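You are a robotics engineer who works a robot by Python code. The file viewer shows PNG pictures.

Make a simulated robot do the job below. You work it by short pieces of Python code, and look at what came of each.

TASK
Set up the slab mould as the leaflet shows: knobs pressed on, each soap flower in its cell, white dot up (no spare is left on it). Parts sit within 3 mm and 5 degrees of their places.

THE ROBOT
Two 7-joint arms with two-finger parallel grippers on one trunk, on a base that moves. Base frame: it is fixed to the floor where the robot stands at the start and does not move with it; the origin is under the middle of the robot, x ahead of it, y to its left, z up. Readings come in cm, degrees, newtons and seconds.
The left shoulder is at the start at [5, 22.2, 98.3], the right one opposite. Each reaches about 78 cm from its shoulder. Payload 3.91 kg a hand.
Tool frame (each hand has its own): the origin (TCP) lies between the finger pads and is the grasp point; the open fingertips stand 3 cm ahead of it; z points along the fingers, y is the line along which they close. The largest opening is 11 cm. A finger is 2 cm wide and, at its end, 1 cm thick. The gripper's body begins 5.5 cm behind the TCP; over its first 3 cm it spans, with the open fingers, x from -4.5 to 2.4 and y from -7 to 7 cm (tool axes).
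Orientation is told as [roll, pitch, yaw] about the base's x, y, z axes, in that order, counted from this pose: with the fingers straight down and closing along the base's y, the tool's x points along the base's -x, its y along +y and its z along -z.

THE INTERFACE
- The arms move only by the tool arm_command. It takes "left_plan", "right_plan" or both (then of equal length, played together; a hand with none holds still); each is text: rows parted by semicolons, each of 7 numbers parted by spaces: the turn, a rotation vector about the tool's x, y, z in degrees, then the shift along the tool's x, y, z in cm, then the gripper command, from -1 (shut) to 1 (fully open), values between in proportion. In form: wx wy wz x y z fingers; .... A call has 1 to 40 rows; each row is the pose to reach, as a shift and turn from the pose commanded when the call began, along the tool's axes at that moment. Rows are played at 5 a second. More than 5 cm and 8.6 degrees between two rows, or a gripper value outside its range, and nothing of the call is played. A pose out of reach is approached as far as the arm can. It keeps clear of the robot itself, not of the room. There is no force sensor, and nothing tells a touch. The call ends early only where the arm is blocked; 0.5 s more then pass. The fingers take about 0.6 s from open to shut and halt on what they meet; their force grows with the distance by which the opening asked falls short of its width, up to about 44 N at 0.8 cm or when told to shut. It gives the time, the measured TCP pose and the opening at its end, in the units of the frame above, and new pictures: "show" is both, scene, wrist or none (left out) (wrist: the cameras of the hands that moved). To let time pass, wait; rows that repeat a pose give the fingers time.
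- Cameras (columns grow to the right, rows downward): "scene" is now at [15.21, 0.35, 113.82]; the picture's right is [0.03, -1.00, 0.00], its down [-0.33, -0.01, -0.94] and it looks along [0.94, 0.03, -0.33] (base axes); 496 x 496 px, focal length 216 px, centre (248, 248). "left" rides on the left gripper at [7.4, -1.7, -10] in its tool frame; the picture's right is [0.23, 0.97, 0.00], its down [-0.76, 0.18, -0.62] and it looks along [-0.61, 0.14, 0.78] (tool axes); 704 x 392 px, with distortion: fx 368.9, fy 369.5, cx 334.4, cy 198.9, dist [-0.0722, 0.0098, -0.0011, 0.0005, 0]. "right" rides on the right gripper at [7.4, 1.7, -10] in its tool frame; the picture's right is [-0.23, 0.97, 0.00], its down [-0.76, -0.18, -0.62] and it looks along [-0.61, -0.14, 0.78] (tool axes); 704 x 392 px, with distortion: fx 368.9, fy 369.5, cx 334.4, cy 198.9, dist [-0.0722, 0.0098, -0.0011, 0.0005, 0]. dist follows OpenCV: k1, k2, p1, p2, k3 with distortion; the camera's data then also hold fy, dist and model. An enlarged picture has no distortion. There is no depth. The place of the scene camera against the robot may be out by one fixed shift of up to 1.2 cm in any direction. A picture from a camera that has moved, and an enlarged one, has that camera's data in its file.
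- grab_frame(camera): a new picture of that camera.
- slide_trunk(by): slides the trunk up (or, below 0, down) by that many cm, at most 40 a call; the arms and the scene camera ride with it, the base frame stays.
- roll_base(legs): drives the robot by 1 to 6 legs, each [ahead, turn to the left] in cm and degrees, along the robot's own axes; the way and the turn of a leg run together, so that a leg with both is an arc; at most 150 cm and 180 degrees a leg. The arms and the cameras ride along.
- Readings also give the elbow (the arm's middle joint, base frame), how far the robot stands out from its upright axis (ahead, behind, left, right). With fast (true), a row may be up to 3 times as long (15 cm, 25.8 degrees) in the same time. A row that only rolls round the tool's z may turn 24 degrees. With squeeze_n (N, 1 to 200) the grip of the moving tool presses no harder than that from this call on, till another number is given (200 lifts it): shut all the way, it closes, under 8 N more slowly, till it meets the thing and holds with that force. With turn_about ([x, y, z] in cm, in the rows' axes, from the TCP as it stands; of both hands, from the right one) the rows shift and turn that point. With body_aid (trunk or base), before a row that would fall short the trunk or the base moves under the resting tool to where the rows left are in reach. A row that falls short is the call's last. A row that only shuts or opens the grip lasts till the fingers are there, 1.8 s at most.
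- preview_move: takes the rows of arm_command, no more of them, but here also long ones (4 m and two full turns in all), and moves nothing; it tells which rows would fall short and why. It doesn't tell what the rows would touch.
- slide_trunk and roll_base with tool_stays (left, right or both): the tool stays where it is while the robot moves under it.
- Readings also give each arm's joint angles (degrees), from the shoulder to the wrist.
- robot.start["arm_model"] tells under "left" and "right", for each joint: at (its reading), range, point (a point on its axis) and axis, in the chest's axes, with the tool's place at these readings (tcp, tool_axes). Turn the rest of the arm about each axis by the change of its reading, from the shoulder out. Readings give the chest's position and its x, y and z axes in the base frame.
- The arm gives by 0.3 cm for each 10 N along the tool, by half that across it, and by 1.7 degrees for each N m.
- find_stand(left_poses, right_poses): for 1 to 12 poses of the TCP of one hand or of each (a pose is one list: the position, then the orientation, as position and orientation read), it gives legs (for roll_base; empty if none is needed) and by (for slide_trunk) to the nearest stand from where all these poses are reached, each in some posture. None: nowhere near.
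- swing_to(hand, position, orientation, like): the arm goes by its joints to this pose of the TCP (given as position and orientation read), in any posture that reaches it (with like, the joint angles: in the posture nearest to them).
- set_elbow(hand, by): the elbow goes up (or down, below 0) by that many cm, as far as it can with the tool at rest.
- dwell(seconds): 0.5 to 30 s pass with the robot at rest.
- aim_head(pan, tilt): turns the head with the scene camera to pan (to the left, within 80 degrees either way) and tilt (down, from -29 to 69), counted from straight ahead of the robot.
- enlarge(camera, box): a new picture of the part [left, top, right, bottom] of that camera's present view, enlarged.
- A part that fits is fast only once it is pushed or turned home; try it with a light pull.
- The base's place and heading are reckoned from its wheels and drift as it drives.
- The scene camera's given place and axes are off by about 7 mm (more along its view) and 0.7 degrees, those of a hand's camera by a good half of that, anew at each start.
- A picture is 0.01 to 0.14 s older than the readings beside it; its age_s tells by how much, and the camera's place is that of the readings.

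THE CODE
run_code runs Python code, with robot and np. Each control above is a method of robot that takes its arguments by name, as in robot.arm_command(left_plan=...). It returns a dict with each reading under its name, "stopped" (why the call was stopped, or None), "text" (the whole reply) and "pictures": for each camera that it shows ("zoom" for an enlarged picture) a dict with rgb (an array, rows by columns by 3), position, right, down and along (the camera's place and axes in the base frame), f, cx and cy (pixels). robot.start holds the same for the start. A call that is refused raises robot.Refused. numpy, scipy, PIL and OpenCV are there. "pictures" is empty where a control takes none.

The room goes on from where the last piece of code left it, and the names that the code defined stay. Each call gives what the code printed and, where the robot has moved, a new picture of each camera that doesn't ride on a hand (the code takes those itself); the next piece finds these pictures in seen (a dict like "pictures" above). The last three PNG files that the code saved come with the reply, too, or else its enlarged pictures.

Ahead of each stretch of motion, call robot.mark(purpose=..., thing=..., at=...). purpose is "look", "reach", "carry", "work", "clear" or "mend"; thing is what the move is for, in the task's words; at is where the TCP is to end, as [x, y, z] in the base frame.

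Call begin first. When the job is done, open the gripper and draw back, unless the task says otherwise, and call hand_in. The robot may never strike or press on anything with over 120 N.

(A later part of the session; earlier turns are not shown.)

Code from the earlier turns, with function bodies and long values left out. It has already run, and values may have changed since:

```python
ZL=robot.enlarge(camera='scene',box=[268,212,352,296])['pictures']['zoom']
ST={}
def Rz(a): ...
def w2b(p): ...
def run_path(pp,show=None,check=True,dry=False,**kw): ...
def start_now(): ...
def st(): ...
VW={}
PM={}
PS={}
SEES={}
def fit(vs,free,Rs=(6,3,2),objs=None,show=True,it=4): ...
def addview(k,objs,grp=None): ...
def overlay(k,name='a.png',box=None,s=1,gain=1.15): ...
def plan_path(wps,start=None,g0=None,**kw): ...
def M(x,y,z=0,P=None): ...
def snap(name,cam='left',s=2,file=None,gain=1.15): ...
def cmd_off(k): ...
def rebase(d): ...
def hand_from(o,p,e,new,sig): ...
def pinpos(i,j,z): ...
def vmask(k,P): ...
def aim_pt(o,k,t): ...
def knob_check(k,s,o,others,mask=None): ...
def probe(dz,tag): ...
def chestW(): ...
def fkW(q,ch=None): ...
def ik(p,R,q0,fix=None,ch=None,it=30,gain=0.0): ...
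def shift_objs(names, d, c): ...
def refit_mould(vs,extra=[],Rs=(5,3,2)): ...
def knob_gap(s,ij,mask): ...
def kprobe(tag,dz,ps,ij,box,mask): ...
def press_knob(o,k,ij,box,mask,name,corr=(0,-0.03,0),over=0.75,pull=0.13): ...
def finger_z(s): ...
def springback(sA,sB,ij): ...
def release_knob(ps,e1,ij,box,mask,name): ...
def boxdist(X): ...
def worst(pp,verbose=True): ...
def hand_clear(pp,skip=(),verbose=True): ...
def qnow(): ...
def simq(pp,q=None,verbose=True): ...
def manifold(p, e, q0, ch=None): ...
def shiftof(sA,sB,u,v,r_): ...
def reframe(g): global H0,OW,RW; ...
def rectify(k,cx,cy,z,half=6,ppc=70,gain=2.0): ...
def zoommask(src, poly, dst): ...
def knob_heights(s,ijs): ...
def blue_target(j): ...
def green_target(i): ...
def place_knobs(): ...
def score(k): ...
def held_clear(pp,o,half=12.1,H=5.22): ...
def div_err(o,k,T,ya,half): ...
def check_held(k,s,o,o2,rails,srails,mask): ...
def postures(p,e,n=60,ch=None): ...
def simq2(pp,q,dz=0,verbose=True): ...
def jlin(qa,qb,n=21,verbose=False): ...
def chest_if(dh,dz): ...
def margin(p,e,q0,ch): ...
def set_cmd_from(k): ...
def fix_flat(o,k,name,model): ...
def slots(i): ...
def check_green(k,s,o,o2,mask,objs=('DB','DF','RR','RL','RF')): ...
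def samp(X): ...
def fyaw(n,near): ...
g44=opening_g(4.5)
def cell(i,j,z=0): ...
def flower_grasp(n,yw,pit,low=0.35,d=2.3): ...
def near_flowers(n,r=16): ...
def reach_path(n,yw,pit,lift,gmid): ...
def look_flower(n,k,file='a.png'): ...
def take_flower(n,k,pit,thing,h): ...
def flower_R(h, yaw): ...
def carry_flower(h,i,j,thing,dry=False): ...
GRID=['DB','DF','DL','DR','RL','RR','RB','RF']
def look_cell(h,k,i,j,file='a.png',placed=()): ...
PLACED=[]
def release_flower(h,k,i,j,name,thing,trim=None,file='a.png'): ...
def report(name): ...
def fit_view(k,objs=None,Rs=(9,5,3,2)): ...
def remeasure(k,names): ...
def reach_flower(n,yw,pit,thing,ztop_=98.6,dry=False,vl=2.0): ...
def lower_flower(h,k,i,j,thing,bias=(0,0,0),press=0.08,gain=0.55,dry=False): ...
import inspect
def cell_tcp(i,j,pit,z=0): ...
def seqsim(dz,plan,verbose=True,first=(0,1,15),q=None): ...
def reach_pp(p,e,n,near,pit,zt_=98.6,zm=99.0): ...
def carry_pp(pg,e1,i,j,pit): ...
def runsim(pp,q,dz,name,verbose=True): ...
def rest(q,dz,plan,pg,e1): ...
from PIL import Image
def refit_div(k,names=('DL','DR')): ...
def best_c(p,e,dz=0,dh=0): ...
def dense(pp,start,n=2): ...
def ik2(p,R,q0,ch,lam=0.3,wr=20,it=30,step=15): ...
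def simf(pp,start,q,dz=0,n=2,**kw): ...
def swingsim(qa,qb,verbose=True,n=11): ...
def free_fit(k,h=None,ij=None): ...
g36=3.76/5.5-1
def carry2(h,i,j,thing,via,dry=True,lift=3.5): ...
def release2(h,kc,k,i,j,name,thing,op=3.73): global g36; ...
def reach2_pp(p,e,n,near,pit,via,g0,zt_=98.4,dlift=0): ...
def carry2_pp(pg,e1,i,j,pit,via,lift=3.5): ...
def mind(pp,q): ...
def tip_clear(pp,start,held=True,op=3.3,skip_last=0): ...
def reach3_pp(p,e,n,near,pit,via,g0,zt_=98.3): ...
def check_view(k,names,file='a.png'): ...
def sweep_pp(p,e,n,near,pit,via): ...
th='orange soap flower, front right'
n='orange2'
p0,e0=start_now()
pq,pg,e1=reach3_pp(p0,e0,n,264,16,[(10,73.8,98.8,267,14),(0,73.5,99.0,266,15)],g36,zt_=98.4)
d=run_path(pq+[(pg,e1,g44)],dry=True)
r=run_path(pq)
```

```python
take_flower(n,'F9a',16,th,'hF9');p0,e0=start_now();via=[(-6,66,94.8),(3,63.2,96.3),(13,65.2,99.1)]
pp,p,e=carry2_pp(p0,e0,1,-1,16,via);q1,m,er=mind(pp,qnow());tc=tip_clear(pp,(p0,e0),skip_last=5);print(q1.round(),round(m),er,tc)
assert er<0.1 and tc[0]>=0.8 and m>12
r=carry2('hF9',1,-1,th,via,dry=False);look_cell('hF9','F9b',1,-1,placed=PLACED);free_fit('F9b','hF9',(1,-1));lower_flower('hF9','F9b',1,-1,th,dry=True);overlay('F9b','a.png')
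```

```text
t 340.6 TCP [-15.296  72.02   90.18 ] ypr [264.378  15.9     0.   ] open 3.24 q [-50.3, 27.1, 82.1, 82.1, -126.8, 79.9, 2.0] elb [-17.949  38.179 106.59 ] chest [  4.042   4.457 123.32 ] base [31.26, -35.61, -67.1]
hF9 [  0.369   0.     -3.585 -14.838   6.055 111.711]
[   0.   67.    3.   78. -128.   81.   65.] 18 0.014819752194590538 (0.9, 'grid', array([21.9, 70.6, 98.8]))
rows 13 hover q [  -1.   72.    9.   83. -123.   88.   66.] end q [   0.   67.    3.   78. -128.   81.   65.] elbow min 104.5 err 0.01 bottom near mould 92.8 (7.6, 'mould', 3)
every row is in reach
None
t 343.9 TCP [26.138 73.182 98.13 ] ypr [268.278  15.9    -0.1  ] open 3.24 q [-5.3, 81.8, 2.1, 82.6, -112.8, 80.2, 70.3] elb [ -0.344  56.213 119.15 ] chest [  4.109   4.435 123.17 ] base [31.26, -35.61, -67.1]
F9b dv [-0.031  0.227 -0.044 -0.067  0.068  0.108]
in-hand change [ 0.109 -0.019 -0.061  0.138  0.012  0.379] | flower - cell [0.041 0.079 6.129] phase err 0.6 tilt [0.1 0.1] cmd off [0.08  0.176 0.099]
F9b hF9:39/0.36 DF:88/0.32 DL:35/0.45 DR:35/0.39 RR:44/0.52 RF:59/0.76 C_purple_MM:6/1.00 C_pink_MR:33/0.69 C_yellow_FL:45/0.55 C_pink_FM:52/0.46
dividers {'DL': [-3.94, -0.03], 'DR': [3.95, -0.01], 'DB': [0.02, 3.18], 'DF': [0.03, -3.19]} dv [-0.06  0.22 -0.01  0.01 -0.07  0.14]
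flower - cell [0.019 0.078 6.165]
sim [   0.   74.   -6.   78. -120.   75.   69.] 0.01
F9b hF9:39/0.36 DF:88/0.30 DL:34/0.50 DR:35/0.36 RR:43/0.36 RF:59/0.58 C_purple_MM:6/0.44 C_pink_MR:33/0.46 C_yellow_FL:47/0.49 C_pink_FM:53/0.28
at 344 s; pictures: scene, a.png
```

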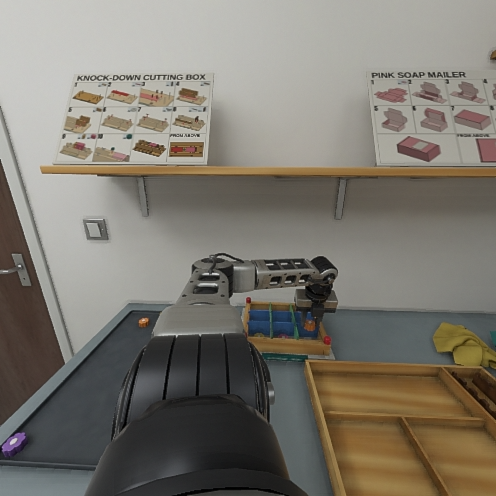

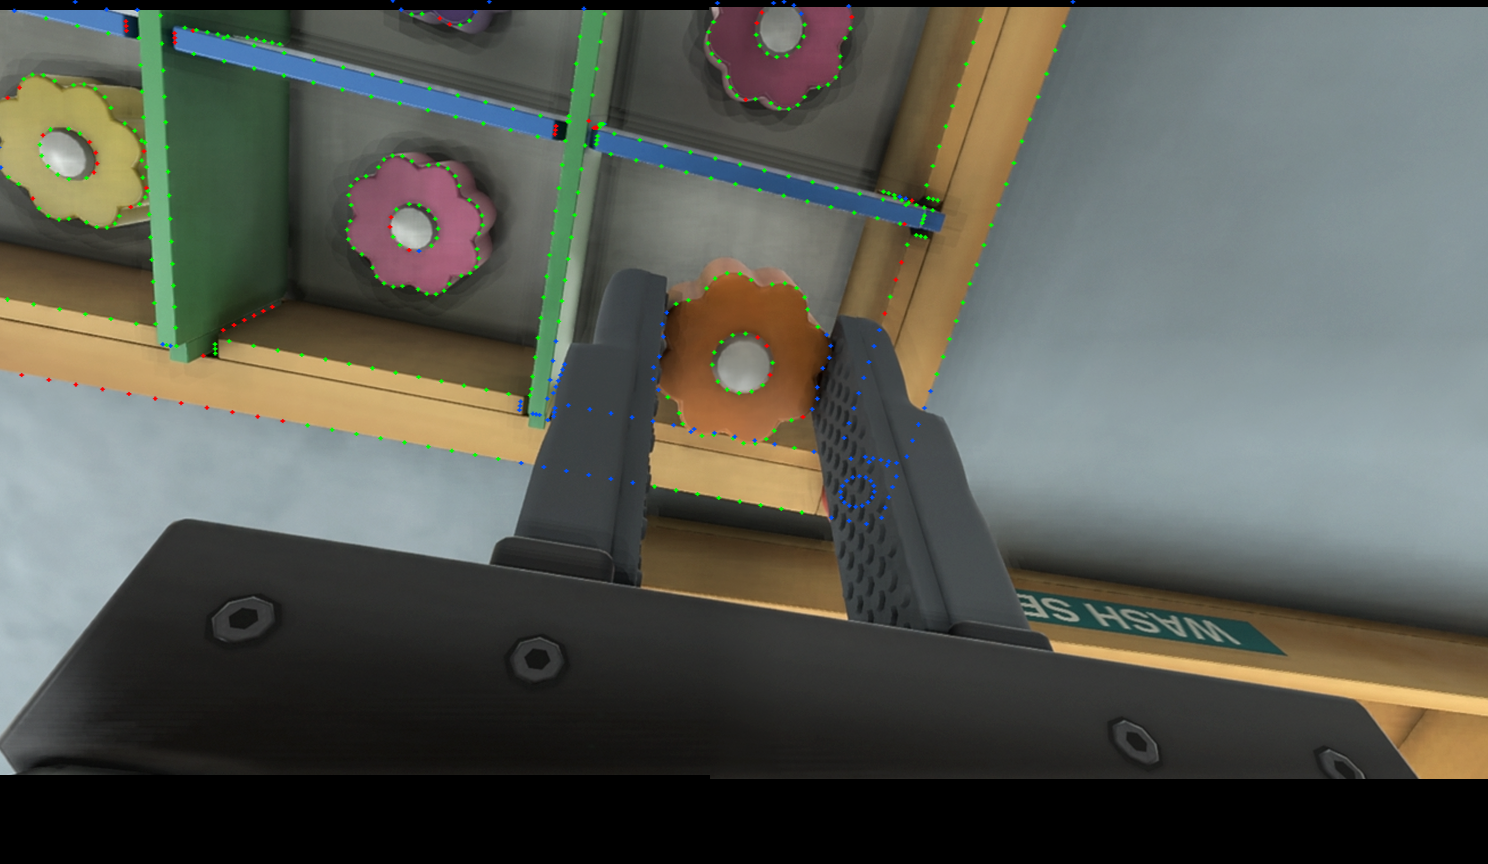

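```python
lower_flower('hF9','F9b',1,-1,th,gain=0.6,press=0.03);look_cell('hF9','F9c',1,-1,placed=PLACED);free_fit('F9c','hF9',(1,-1));overlay('F9c','a.png')
```

```text
sim [   0.   74.   -6.   79. -120.   75.   69.] 0.01
None
t 345.6 TCP [26.148 72.966 92.05 ] ypr [268.178  16.1     0.   ] open 3.24 q [0.0, 74.6, -6.1, 78.8, -119.3, 75.4, 69.8] elb [  0.211  55.752 115.18 ] chest [  4.091   4.397 123.17 ] base [31.26, -35.61, -67.1]
F9c dv [-0.048  0.183 -0.04   0.208 -0.381  0.251]
in-hand change [-0.006 -0.007 -0.004  0.256 -0.079 -0.275] | flower - cell [ 0.036 -0.079 -0.001] phase err 0.3 tilt [-0.3 -0.8] cmd off [0.053 0.023 0.161]
F9c hF9:40/0.37 DF:34/0.35 DR:34/0.47 RR:41/0.51 RF:25/0.64 C_pink_MR:17/0.68 C_pink_FM:36/0.75
dividers {'DL': [-3.94, -0.03], 'DR': [3.95, -0.02], 'DB': [0.02, 3.18], 'DF': [0.01, -3.11]} dv [-0.05  0.26  0.01  0.01  0.03  0.25]
flower - cell [ 0.01  -0.019  0.043]
F9c hF9:40/0.37 DF:37/0.20 DR:35/0.50 RR:46/0.61 RF:22/0.13 C_pink_MR:20/0.29 C_pink_FM:53/0.27
at 346 s; pictures: scene, a.png
```

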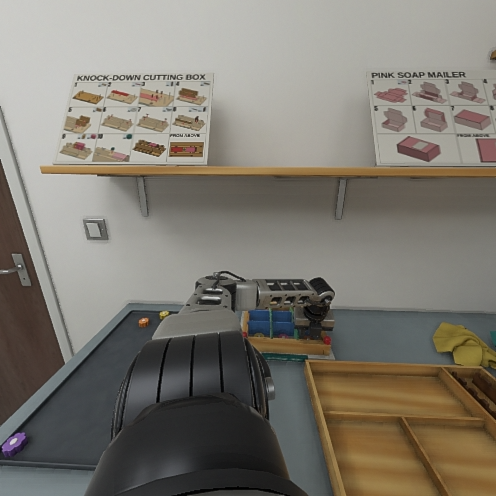

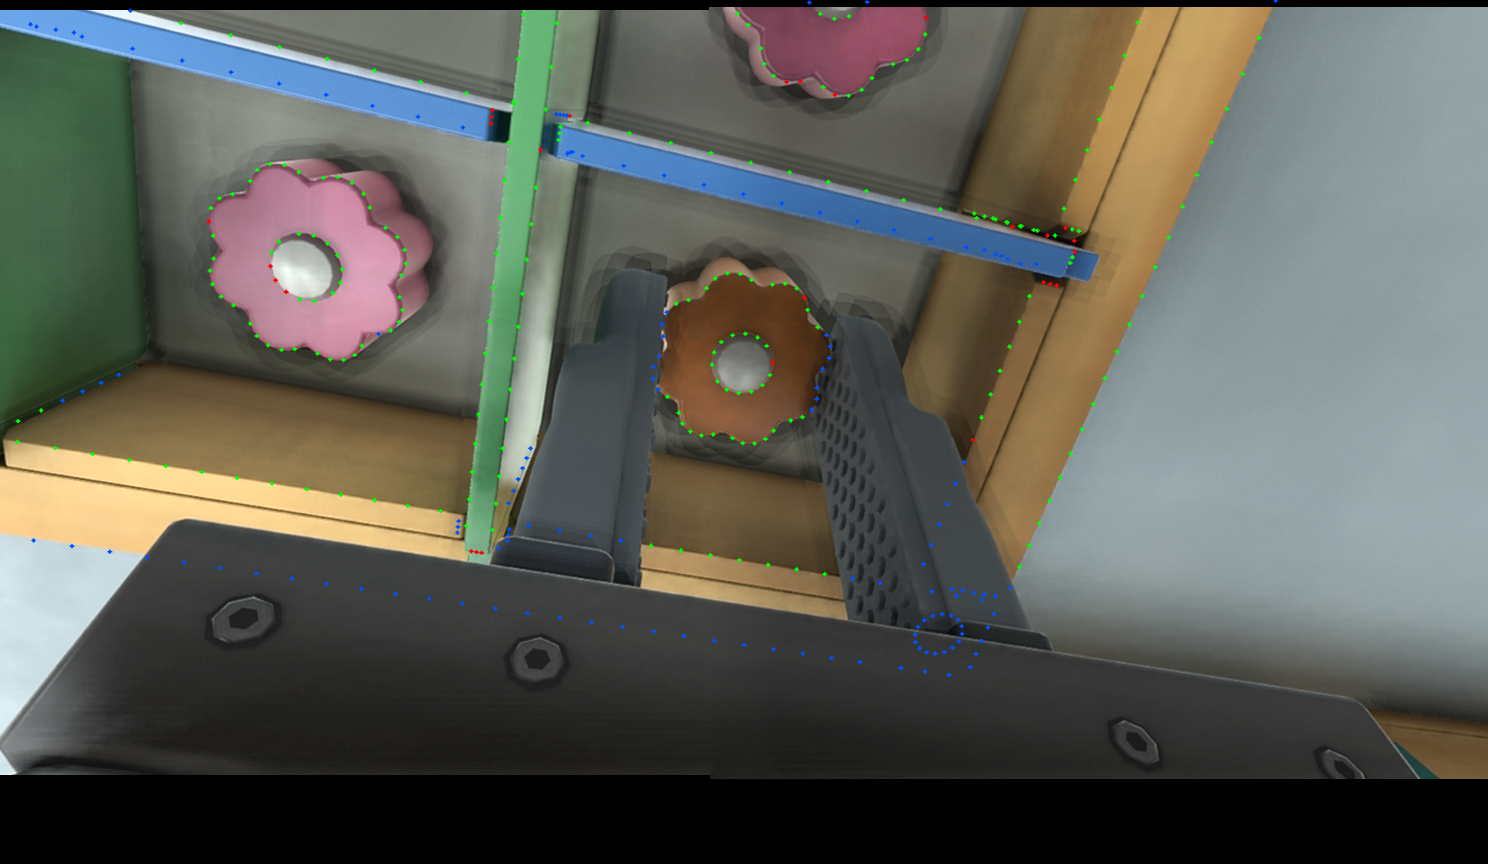

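```python
PM['DF'][:2]=M(0.03,-3.19,0)[:2];PM['DF'][2]=PM['base'][2]
release2('hF9','F9c','F9d',1,-1,'C_orange_FR',th)
p0,e0=start_now();a=[(p0+[0,0,z],e0,g36) for z in(0.7,2.2,4.1,6.0)]+[(p0+[0,0,7.8],e0,g36)]
PE=np.array([19.,71.,108.]);EE=np.array([268.,42,0.])
b=plan_path([(PE,EE,1.0)],start=a[-1][:2],g0=g36);pb=a+[(p,e,1.0) for p,e,g in b];simq(pb);hand_clear(pb[4:]);print(run_path(pb,dry=True))
```

```text
t 346.3 TCP [25.989 73.037 91.74 ] ypr [268.178  16.1     0.   ] open 3.8 q [-0.2, 74.5, -6.1, 78.8, -119.4, 75.1, 69.9] elb [  0.149  55.856 114.77 ] chest [  4.099   4.437 123.16 ] base [31.26, -35.61, -67.1]
DL [-3.94 -0.03] moved [ 0. -0.  0.]
DR [ 3.89 -0.02] moved [-0.06 -0.   -0.1 ]
dividers {'DL': [-3.94, -0.03], 'DR': [3.9, -0.02], 'DB': [0.02, 3.18], 'DF': [0.02, -3.19]} dv [ 0.03  0.15  0.03 -0.01  0.02  0.16]
C_orange_FR (1, -1) offset cm [ 0.009 -0.056] turn 0.2
F9d C_orange_FR:48/0.40 DF:62/0.28 DR:33/0.71 RR:44/0.59 RF:32/0.28 C_pink_MR:19/0.39 C_pink_FM:52/0.37
[26.  73.1 92.4] [  -0.   75.   -6.   79. -119.   76.   70.] elb [  0.1  55.7 115.4] 0.01
[26.  73.1 93.9] [  -2.   77.   -4.   80. -117.   77.   70.] elb [ -0.1  55.9 116.4] 0.0
[26.  73.1 95.8] [  -4.   80.   -2.   82. -115.   78.   70.] elb [ -0.3  56.2 117.7] 0.0
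[26.  73.1 97.7] [  -6.   82.    2.   83. -112.   79.   71.] elb [ -0.5  56.4 119. ] 0.0
[26.  73.1 99.5] [ -10.   84.    7.   84. -110.   80.   71.] elb [ -0.6  56.5 120.1] 0.01
[ 24.9  72.8 100.8] [ -22.   79.   25.   90. -119.   86.   71.] elb [ -2.2  55.8 117.8] 0.0
[ 23.1  72.2 103.1] [ -26.   71.   37.   99. -131.   93.   70.] elb [ -4.1  54.6 114.8] 0.0
[ 21.2  71.7 105.4] [ -31.   66.   45.  108. -140.   97.   69.] elb [ -5.9  53.4 113.1] 0.02
[ 19.7  71.2 107.1] [ -34.   63.   50.  114. -145.   98.   68.] elb [ -7.1  52.5 112.2] 0.0
[ 19.  71. 108.] [ -40.   63.   55.  116. -145.   97.   70.] elb [ -8.3  52.4 113.3] 0.0
hand body clearance (9.2, 'mould', 0)
every row is in reach
at 346 s; pictures: scene, a.png
```

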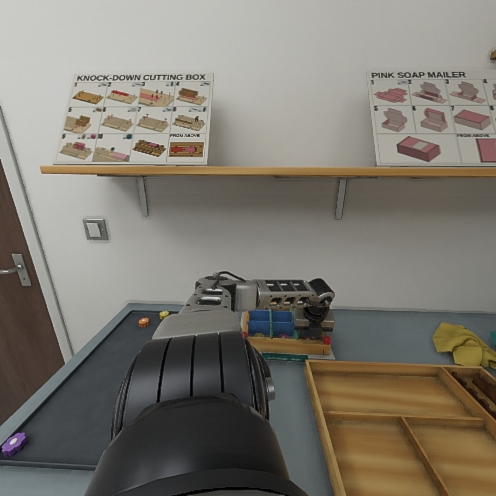

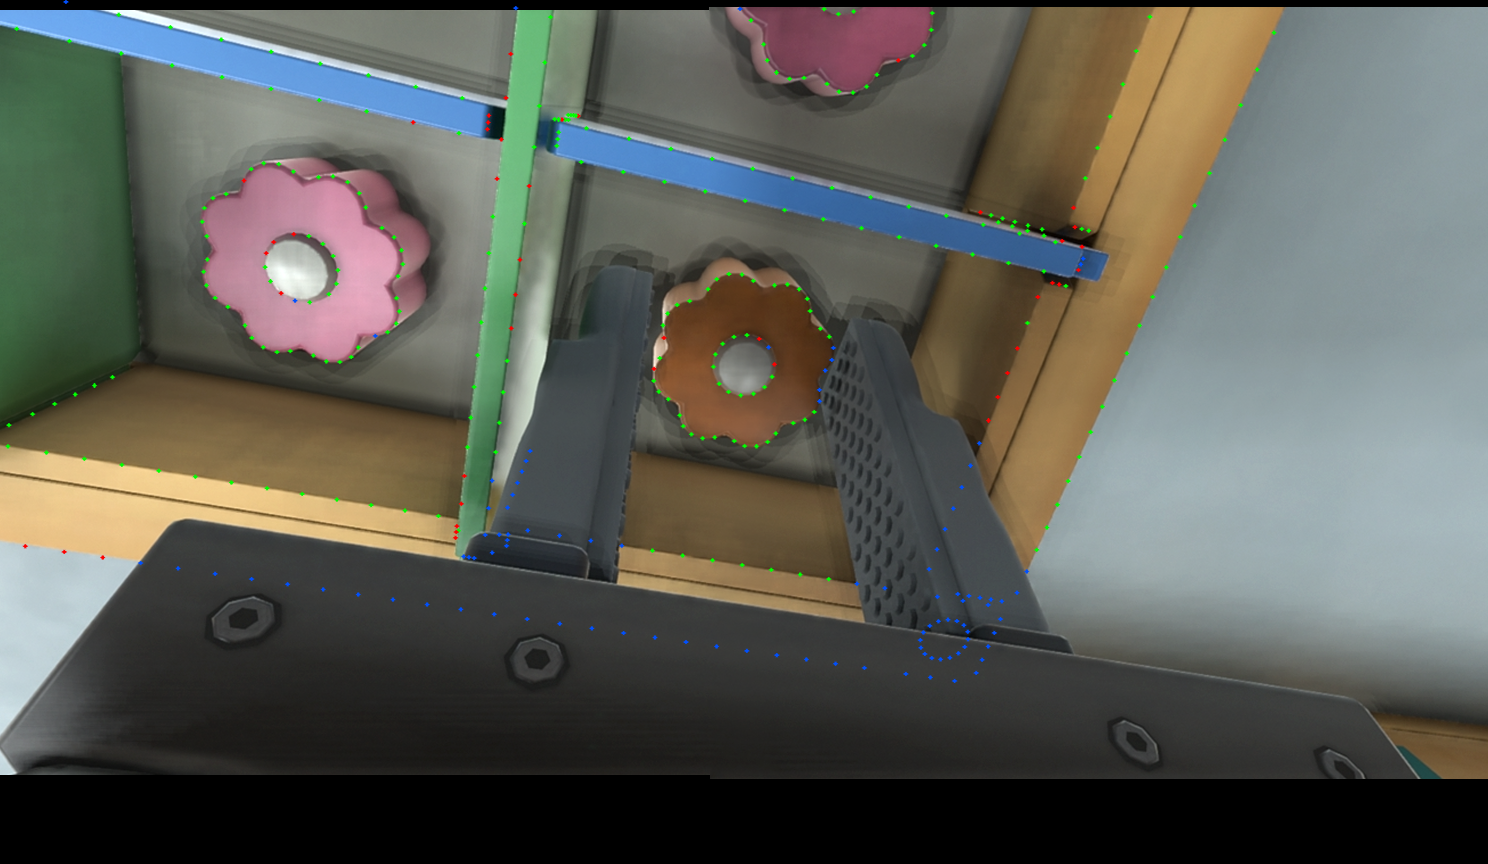

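```python
PE=np.array([19.5,74.5,109.]);b=plan_path([(PE,EE,1.0)],start=a[-1][:2],g0=g36);pb=a+[(p,e,1.0) for p,e,g in b]
o=simq(pb,verbose=False);print(o[-1][0].round(),max(x[2] for x in o));hand_clear(pb[4:])
robot.mark(purpose='clear',thing=th,at=[round(float(v),2) for v in w2b(PE)]);r=run_path(pb);print(r['stopped']);st()
k='END1';snap(k);Image.fromarray(np.clip(VW[k]['rgb']*1.15,0,255).astype(np.uint8)).resize((VW[k]['rgb'].shape[1]*2,VW[k]['rgb'].shape[0]*2),Image.LANCZOS).save('b.png')
addview(k,GRID+PLACED);PS['dv'+k]=PS['dvB2f'];fit_view(k);free_fit(k);overlay(k,'a.png')
```

```text
[ -38.   66.   55.  108. -144.   94.   66.] 0.0177278126353685
hand body clearance (9.2, 'mould', 0)
None
t 348.8 TCP [ 19.395  74.498 109.24 ] ypr [268.078  42.1    -0.2  ] open 10.98 q [-31.2, 64.2, 51.2, 108.3, -147.0, 96.2, 63.2] elb [ -6.117  53.042 112.95 ] chest [  4.063   4.464 123.61 ] base [31.26, -35.61, -67.1]
END1 dv [-0.087  0.146 -0.051  0.029  0.007 -0.308]
dividers {'DL': [-3.92, -0.03], 'DR': [3.95, -0.02], 'DB': [0.02, 3.17], 'DF': [0.02, -3.19]} dv [-0.04  0.14 -0.05  0.05  0.12 -0.29]
END1 DB:105/0.28 DF:94/0.15 DL:101/0.22 DR:99/0.23 RL:56/0.19 RR:112/0.24 RB:98/0.33 RF:68/0.53 C_pink_BL:53/0.44 C_yellow_BM:53/0.38 C_purple_BR:50/0.34 C_orange_ML:26/0.41 C_purple_MM:50/0.37 C_pink_MR:51/0.35 C_yellow_FL:40/0.45 C_pink_FM:54/0.39 C_orange_FR:54/0.45
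at 349 s; pictures: scene, a.png
```

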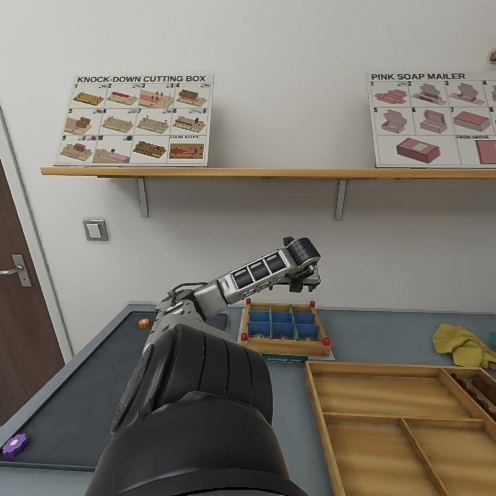

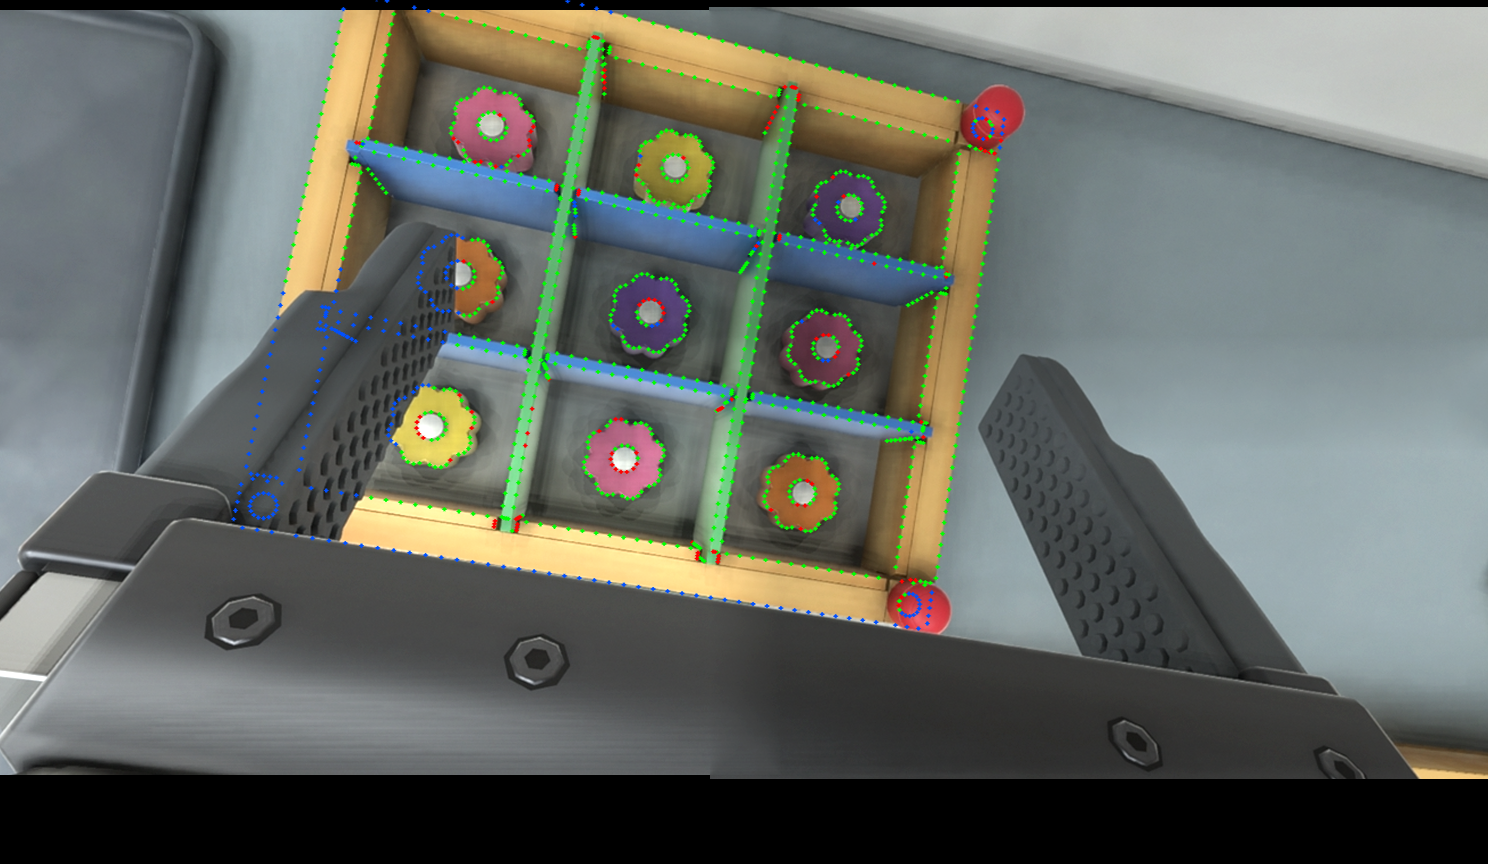

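```python
k='END1';keep=list(SEES[k]);SEES[k]=['RL','RR','RB','RF'];fit([k],['dv'+k],Rs=(3,2),show=False)
SEES[k]=list(PLACED);[PS.pop(x,None) for x in PLACED];fit([k],list(PLACED),Rs=(4,3,2),show=False);SEES[k]=keep
for x in PLACED:report(x)
z=robot.enlarge(camera='scene',box=[232,275,342,385])['pictures']['zoom']['rgb'];Image.fromarray(z).resize((1100,1100),Image.LANCZOS).save('a.png')
names=[nm for nm in('Z','ZL','Za','Zb','Zc','Z0','Z1','Z1b','Zr','Z5a','Z5b','Z5c','Z6a','Z6b') if 'rgb' in globals().get(nm,{})];print(names)
from PIL import ImageDraw
sheet=Image.new('RGB',(5*320,3*320))
for i,nm in enumerate(names):
    im=Image.fromarray(globals()[nm]['rgb']).resize((320,320));ImageDraw.Draw(im).text((4,4),nm,fill=(255,0,0));sheet.paste(im,((i%5)*320,(i//5)*320))
sheet.save('c.png')
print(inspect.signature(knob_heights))
```

```text
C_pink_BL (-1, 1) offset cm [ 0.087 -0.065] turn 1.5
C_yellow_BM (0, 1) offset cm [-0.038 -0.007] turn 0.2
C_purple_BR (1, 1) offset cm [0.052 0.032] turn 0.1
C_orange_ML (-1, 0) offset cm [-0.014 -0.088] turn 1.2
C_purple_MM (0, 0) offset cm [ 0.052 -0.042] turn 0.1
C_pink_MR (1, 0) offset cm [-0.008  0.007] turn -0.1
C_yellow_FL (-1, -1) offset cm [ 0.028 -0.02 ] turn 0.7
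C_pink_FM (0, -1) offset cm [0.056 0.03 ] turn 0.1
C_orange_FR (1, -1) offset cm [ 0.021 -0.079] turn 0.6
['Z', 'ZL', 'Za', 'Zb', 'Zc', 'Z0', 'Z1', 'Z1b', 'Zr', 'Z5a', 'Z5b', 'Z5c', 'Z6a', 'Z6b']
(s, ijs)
at 349 s; pictures: a.png, c.png
```

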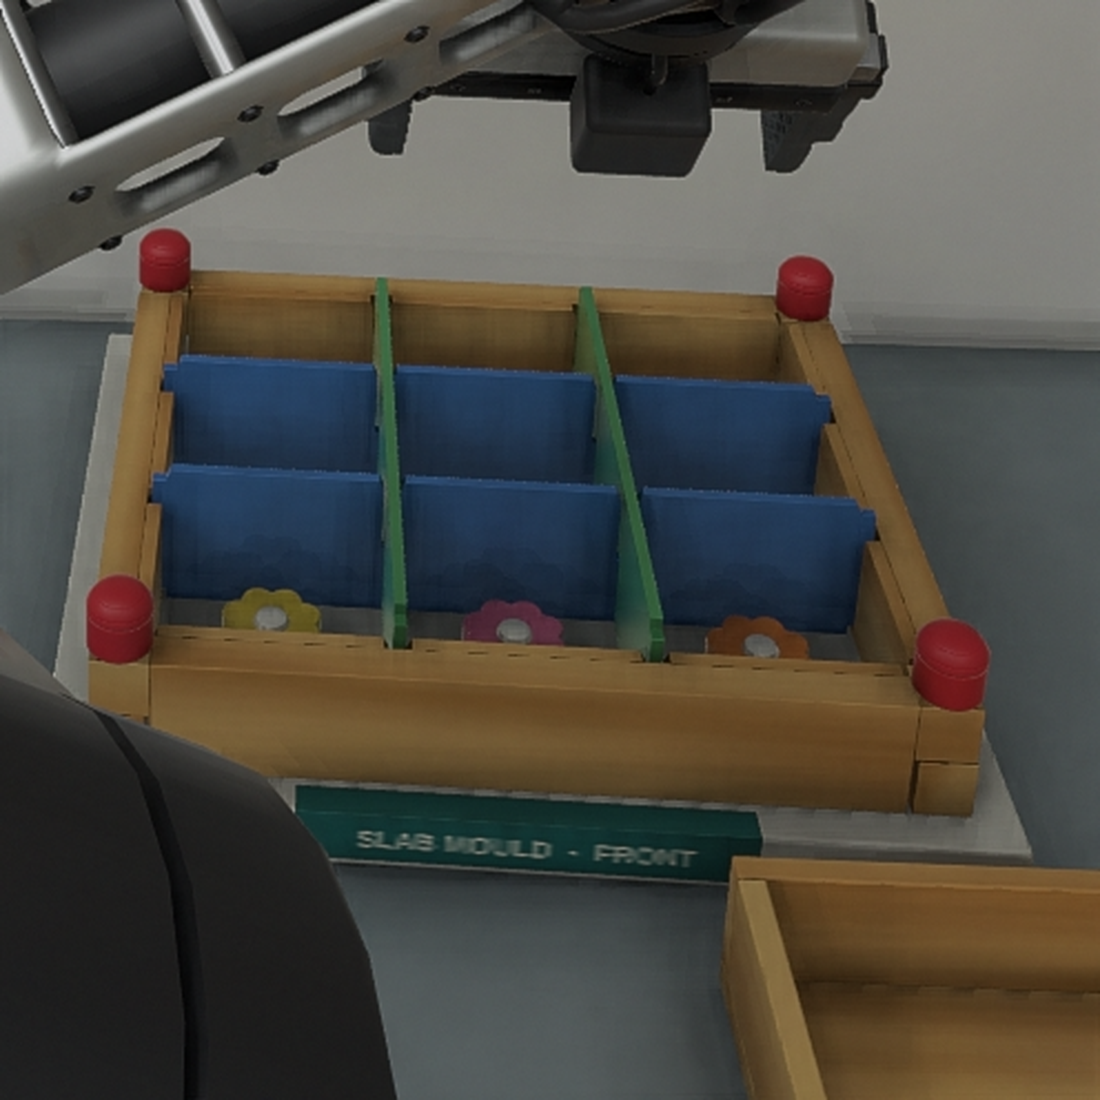

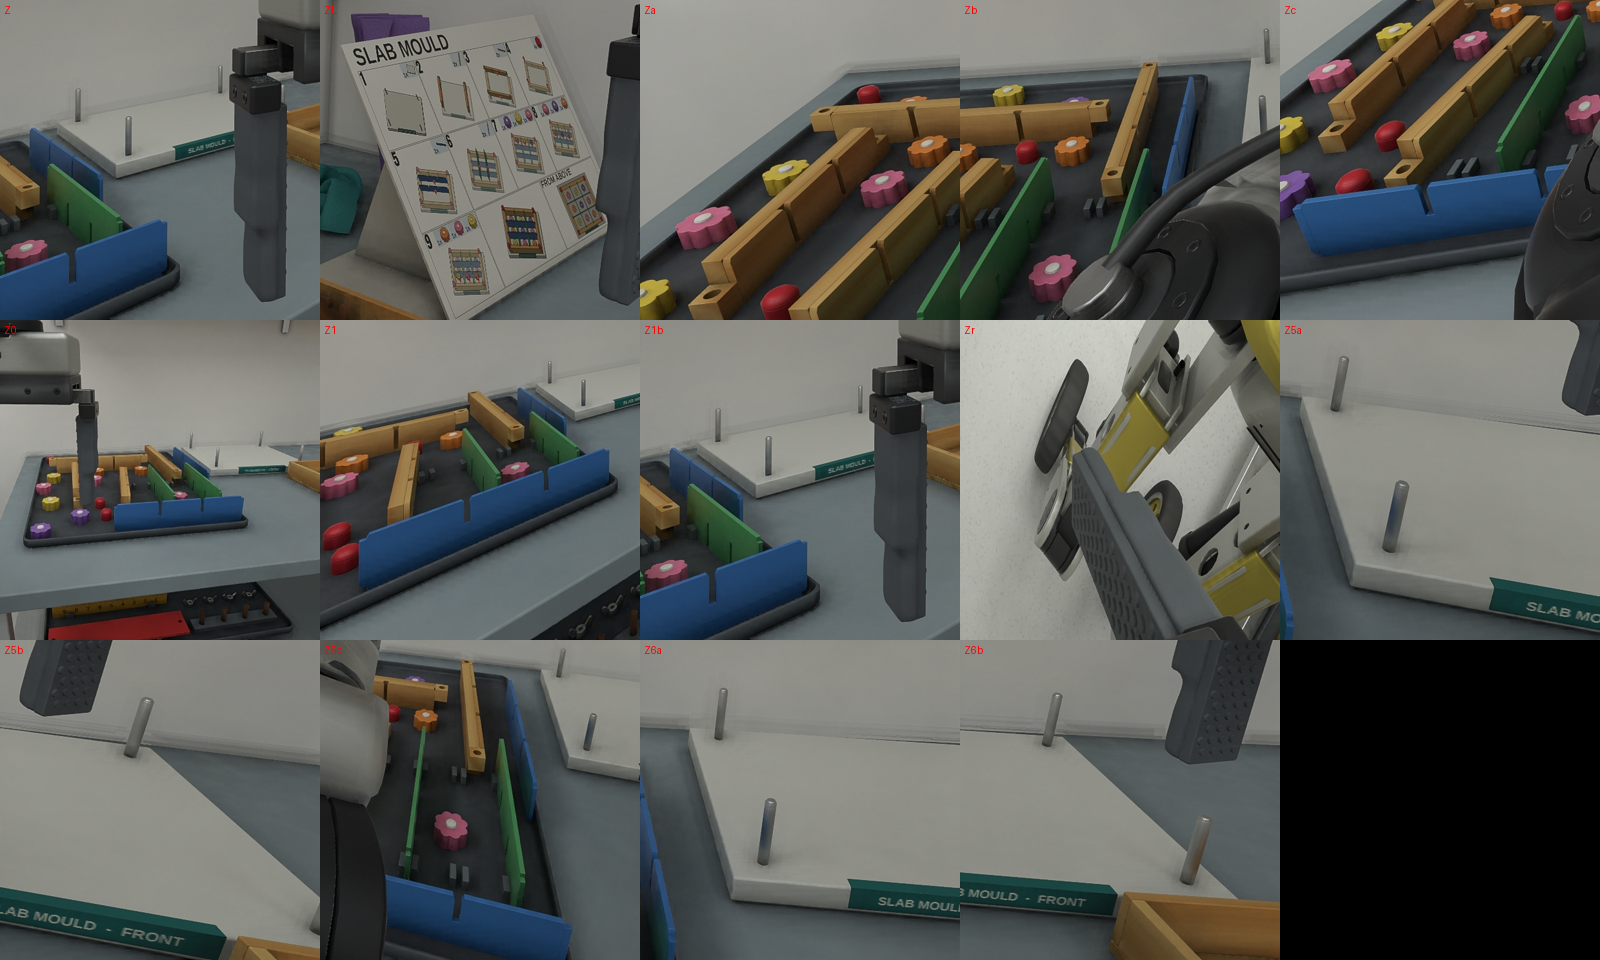

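```python
im=Image.fromarray(ZL['rgb']);w,h=im.size;print(w,h)
L=im.crop((int(w*.66),int(h*.50),int(w*.92),int(h*.78))).resize((780,840),Image.LANCZOS);L=Image.fromarray(np.clip(np.array(L)*1.7,0,255).astype(np.uint8))
c0=M(0,0,0);t,_=rectify('END1',c0[0],c0[1],89.8,half=16,ppc=26,gain=1.15)
sheet=Image.new('RGB',(780+t.shape[1],840));sheet.paste(L,(0,0));sheet.paste(Image.fromarray(t),(780,0));sheet.save('a.png')
print(ST['left_opening'],ST['right_opening'],hand_clear([(start_now()[0],start_now()[1],1)],verbose=False))
```

```text
496 496
10.98 10.98 (13.0, 'shelf', 0)
at 349 s; pictures: a.png
```

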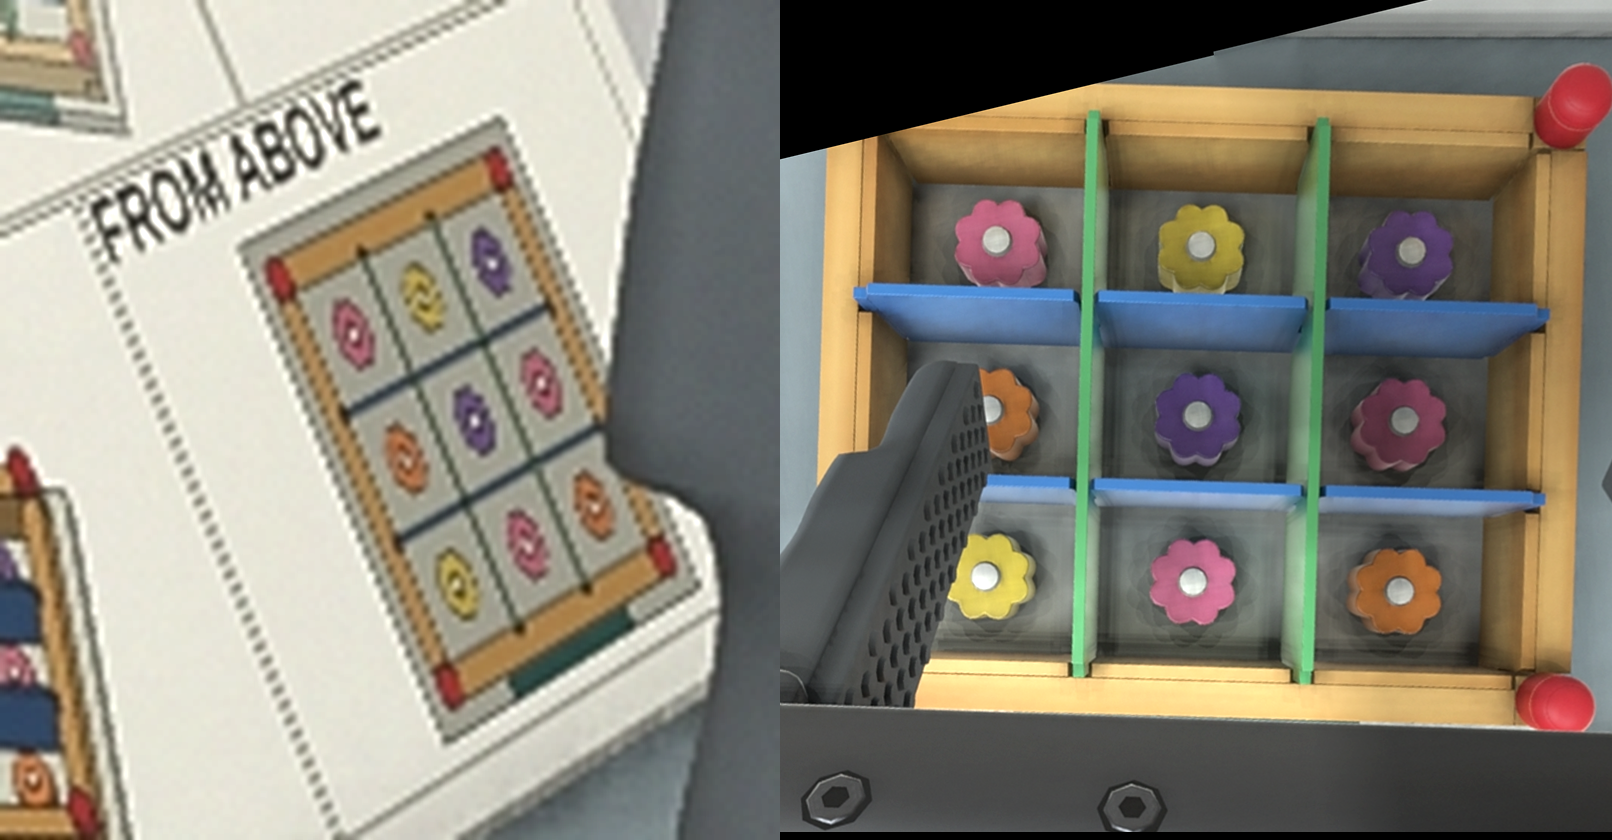

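Request:
hand_in()

```text
Handed in.
```

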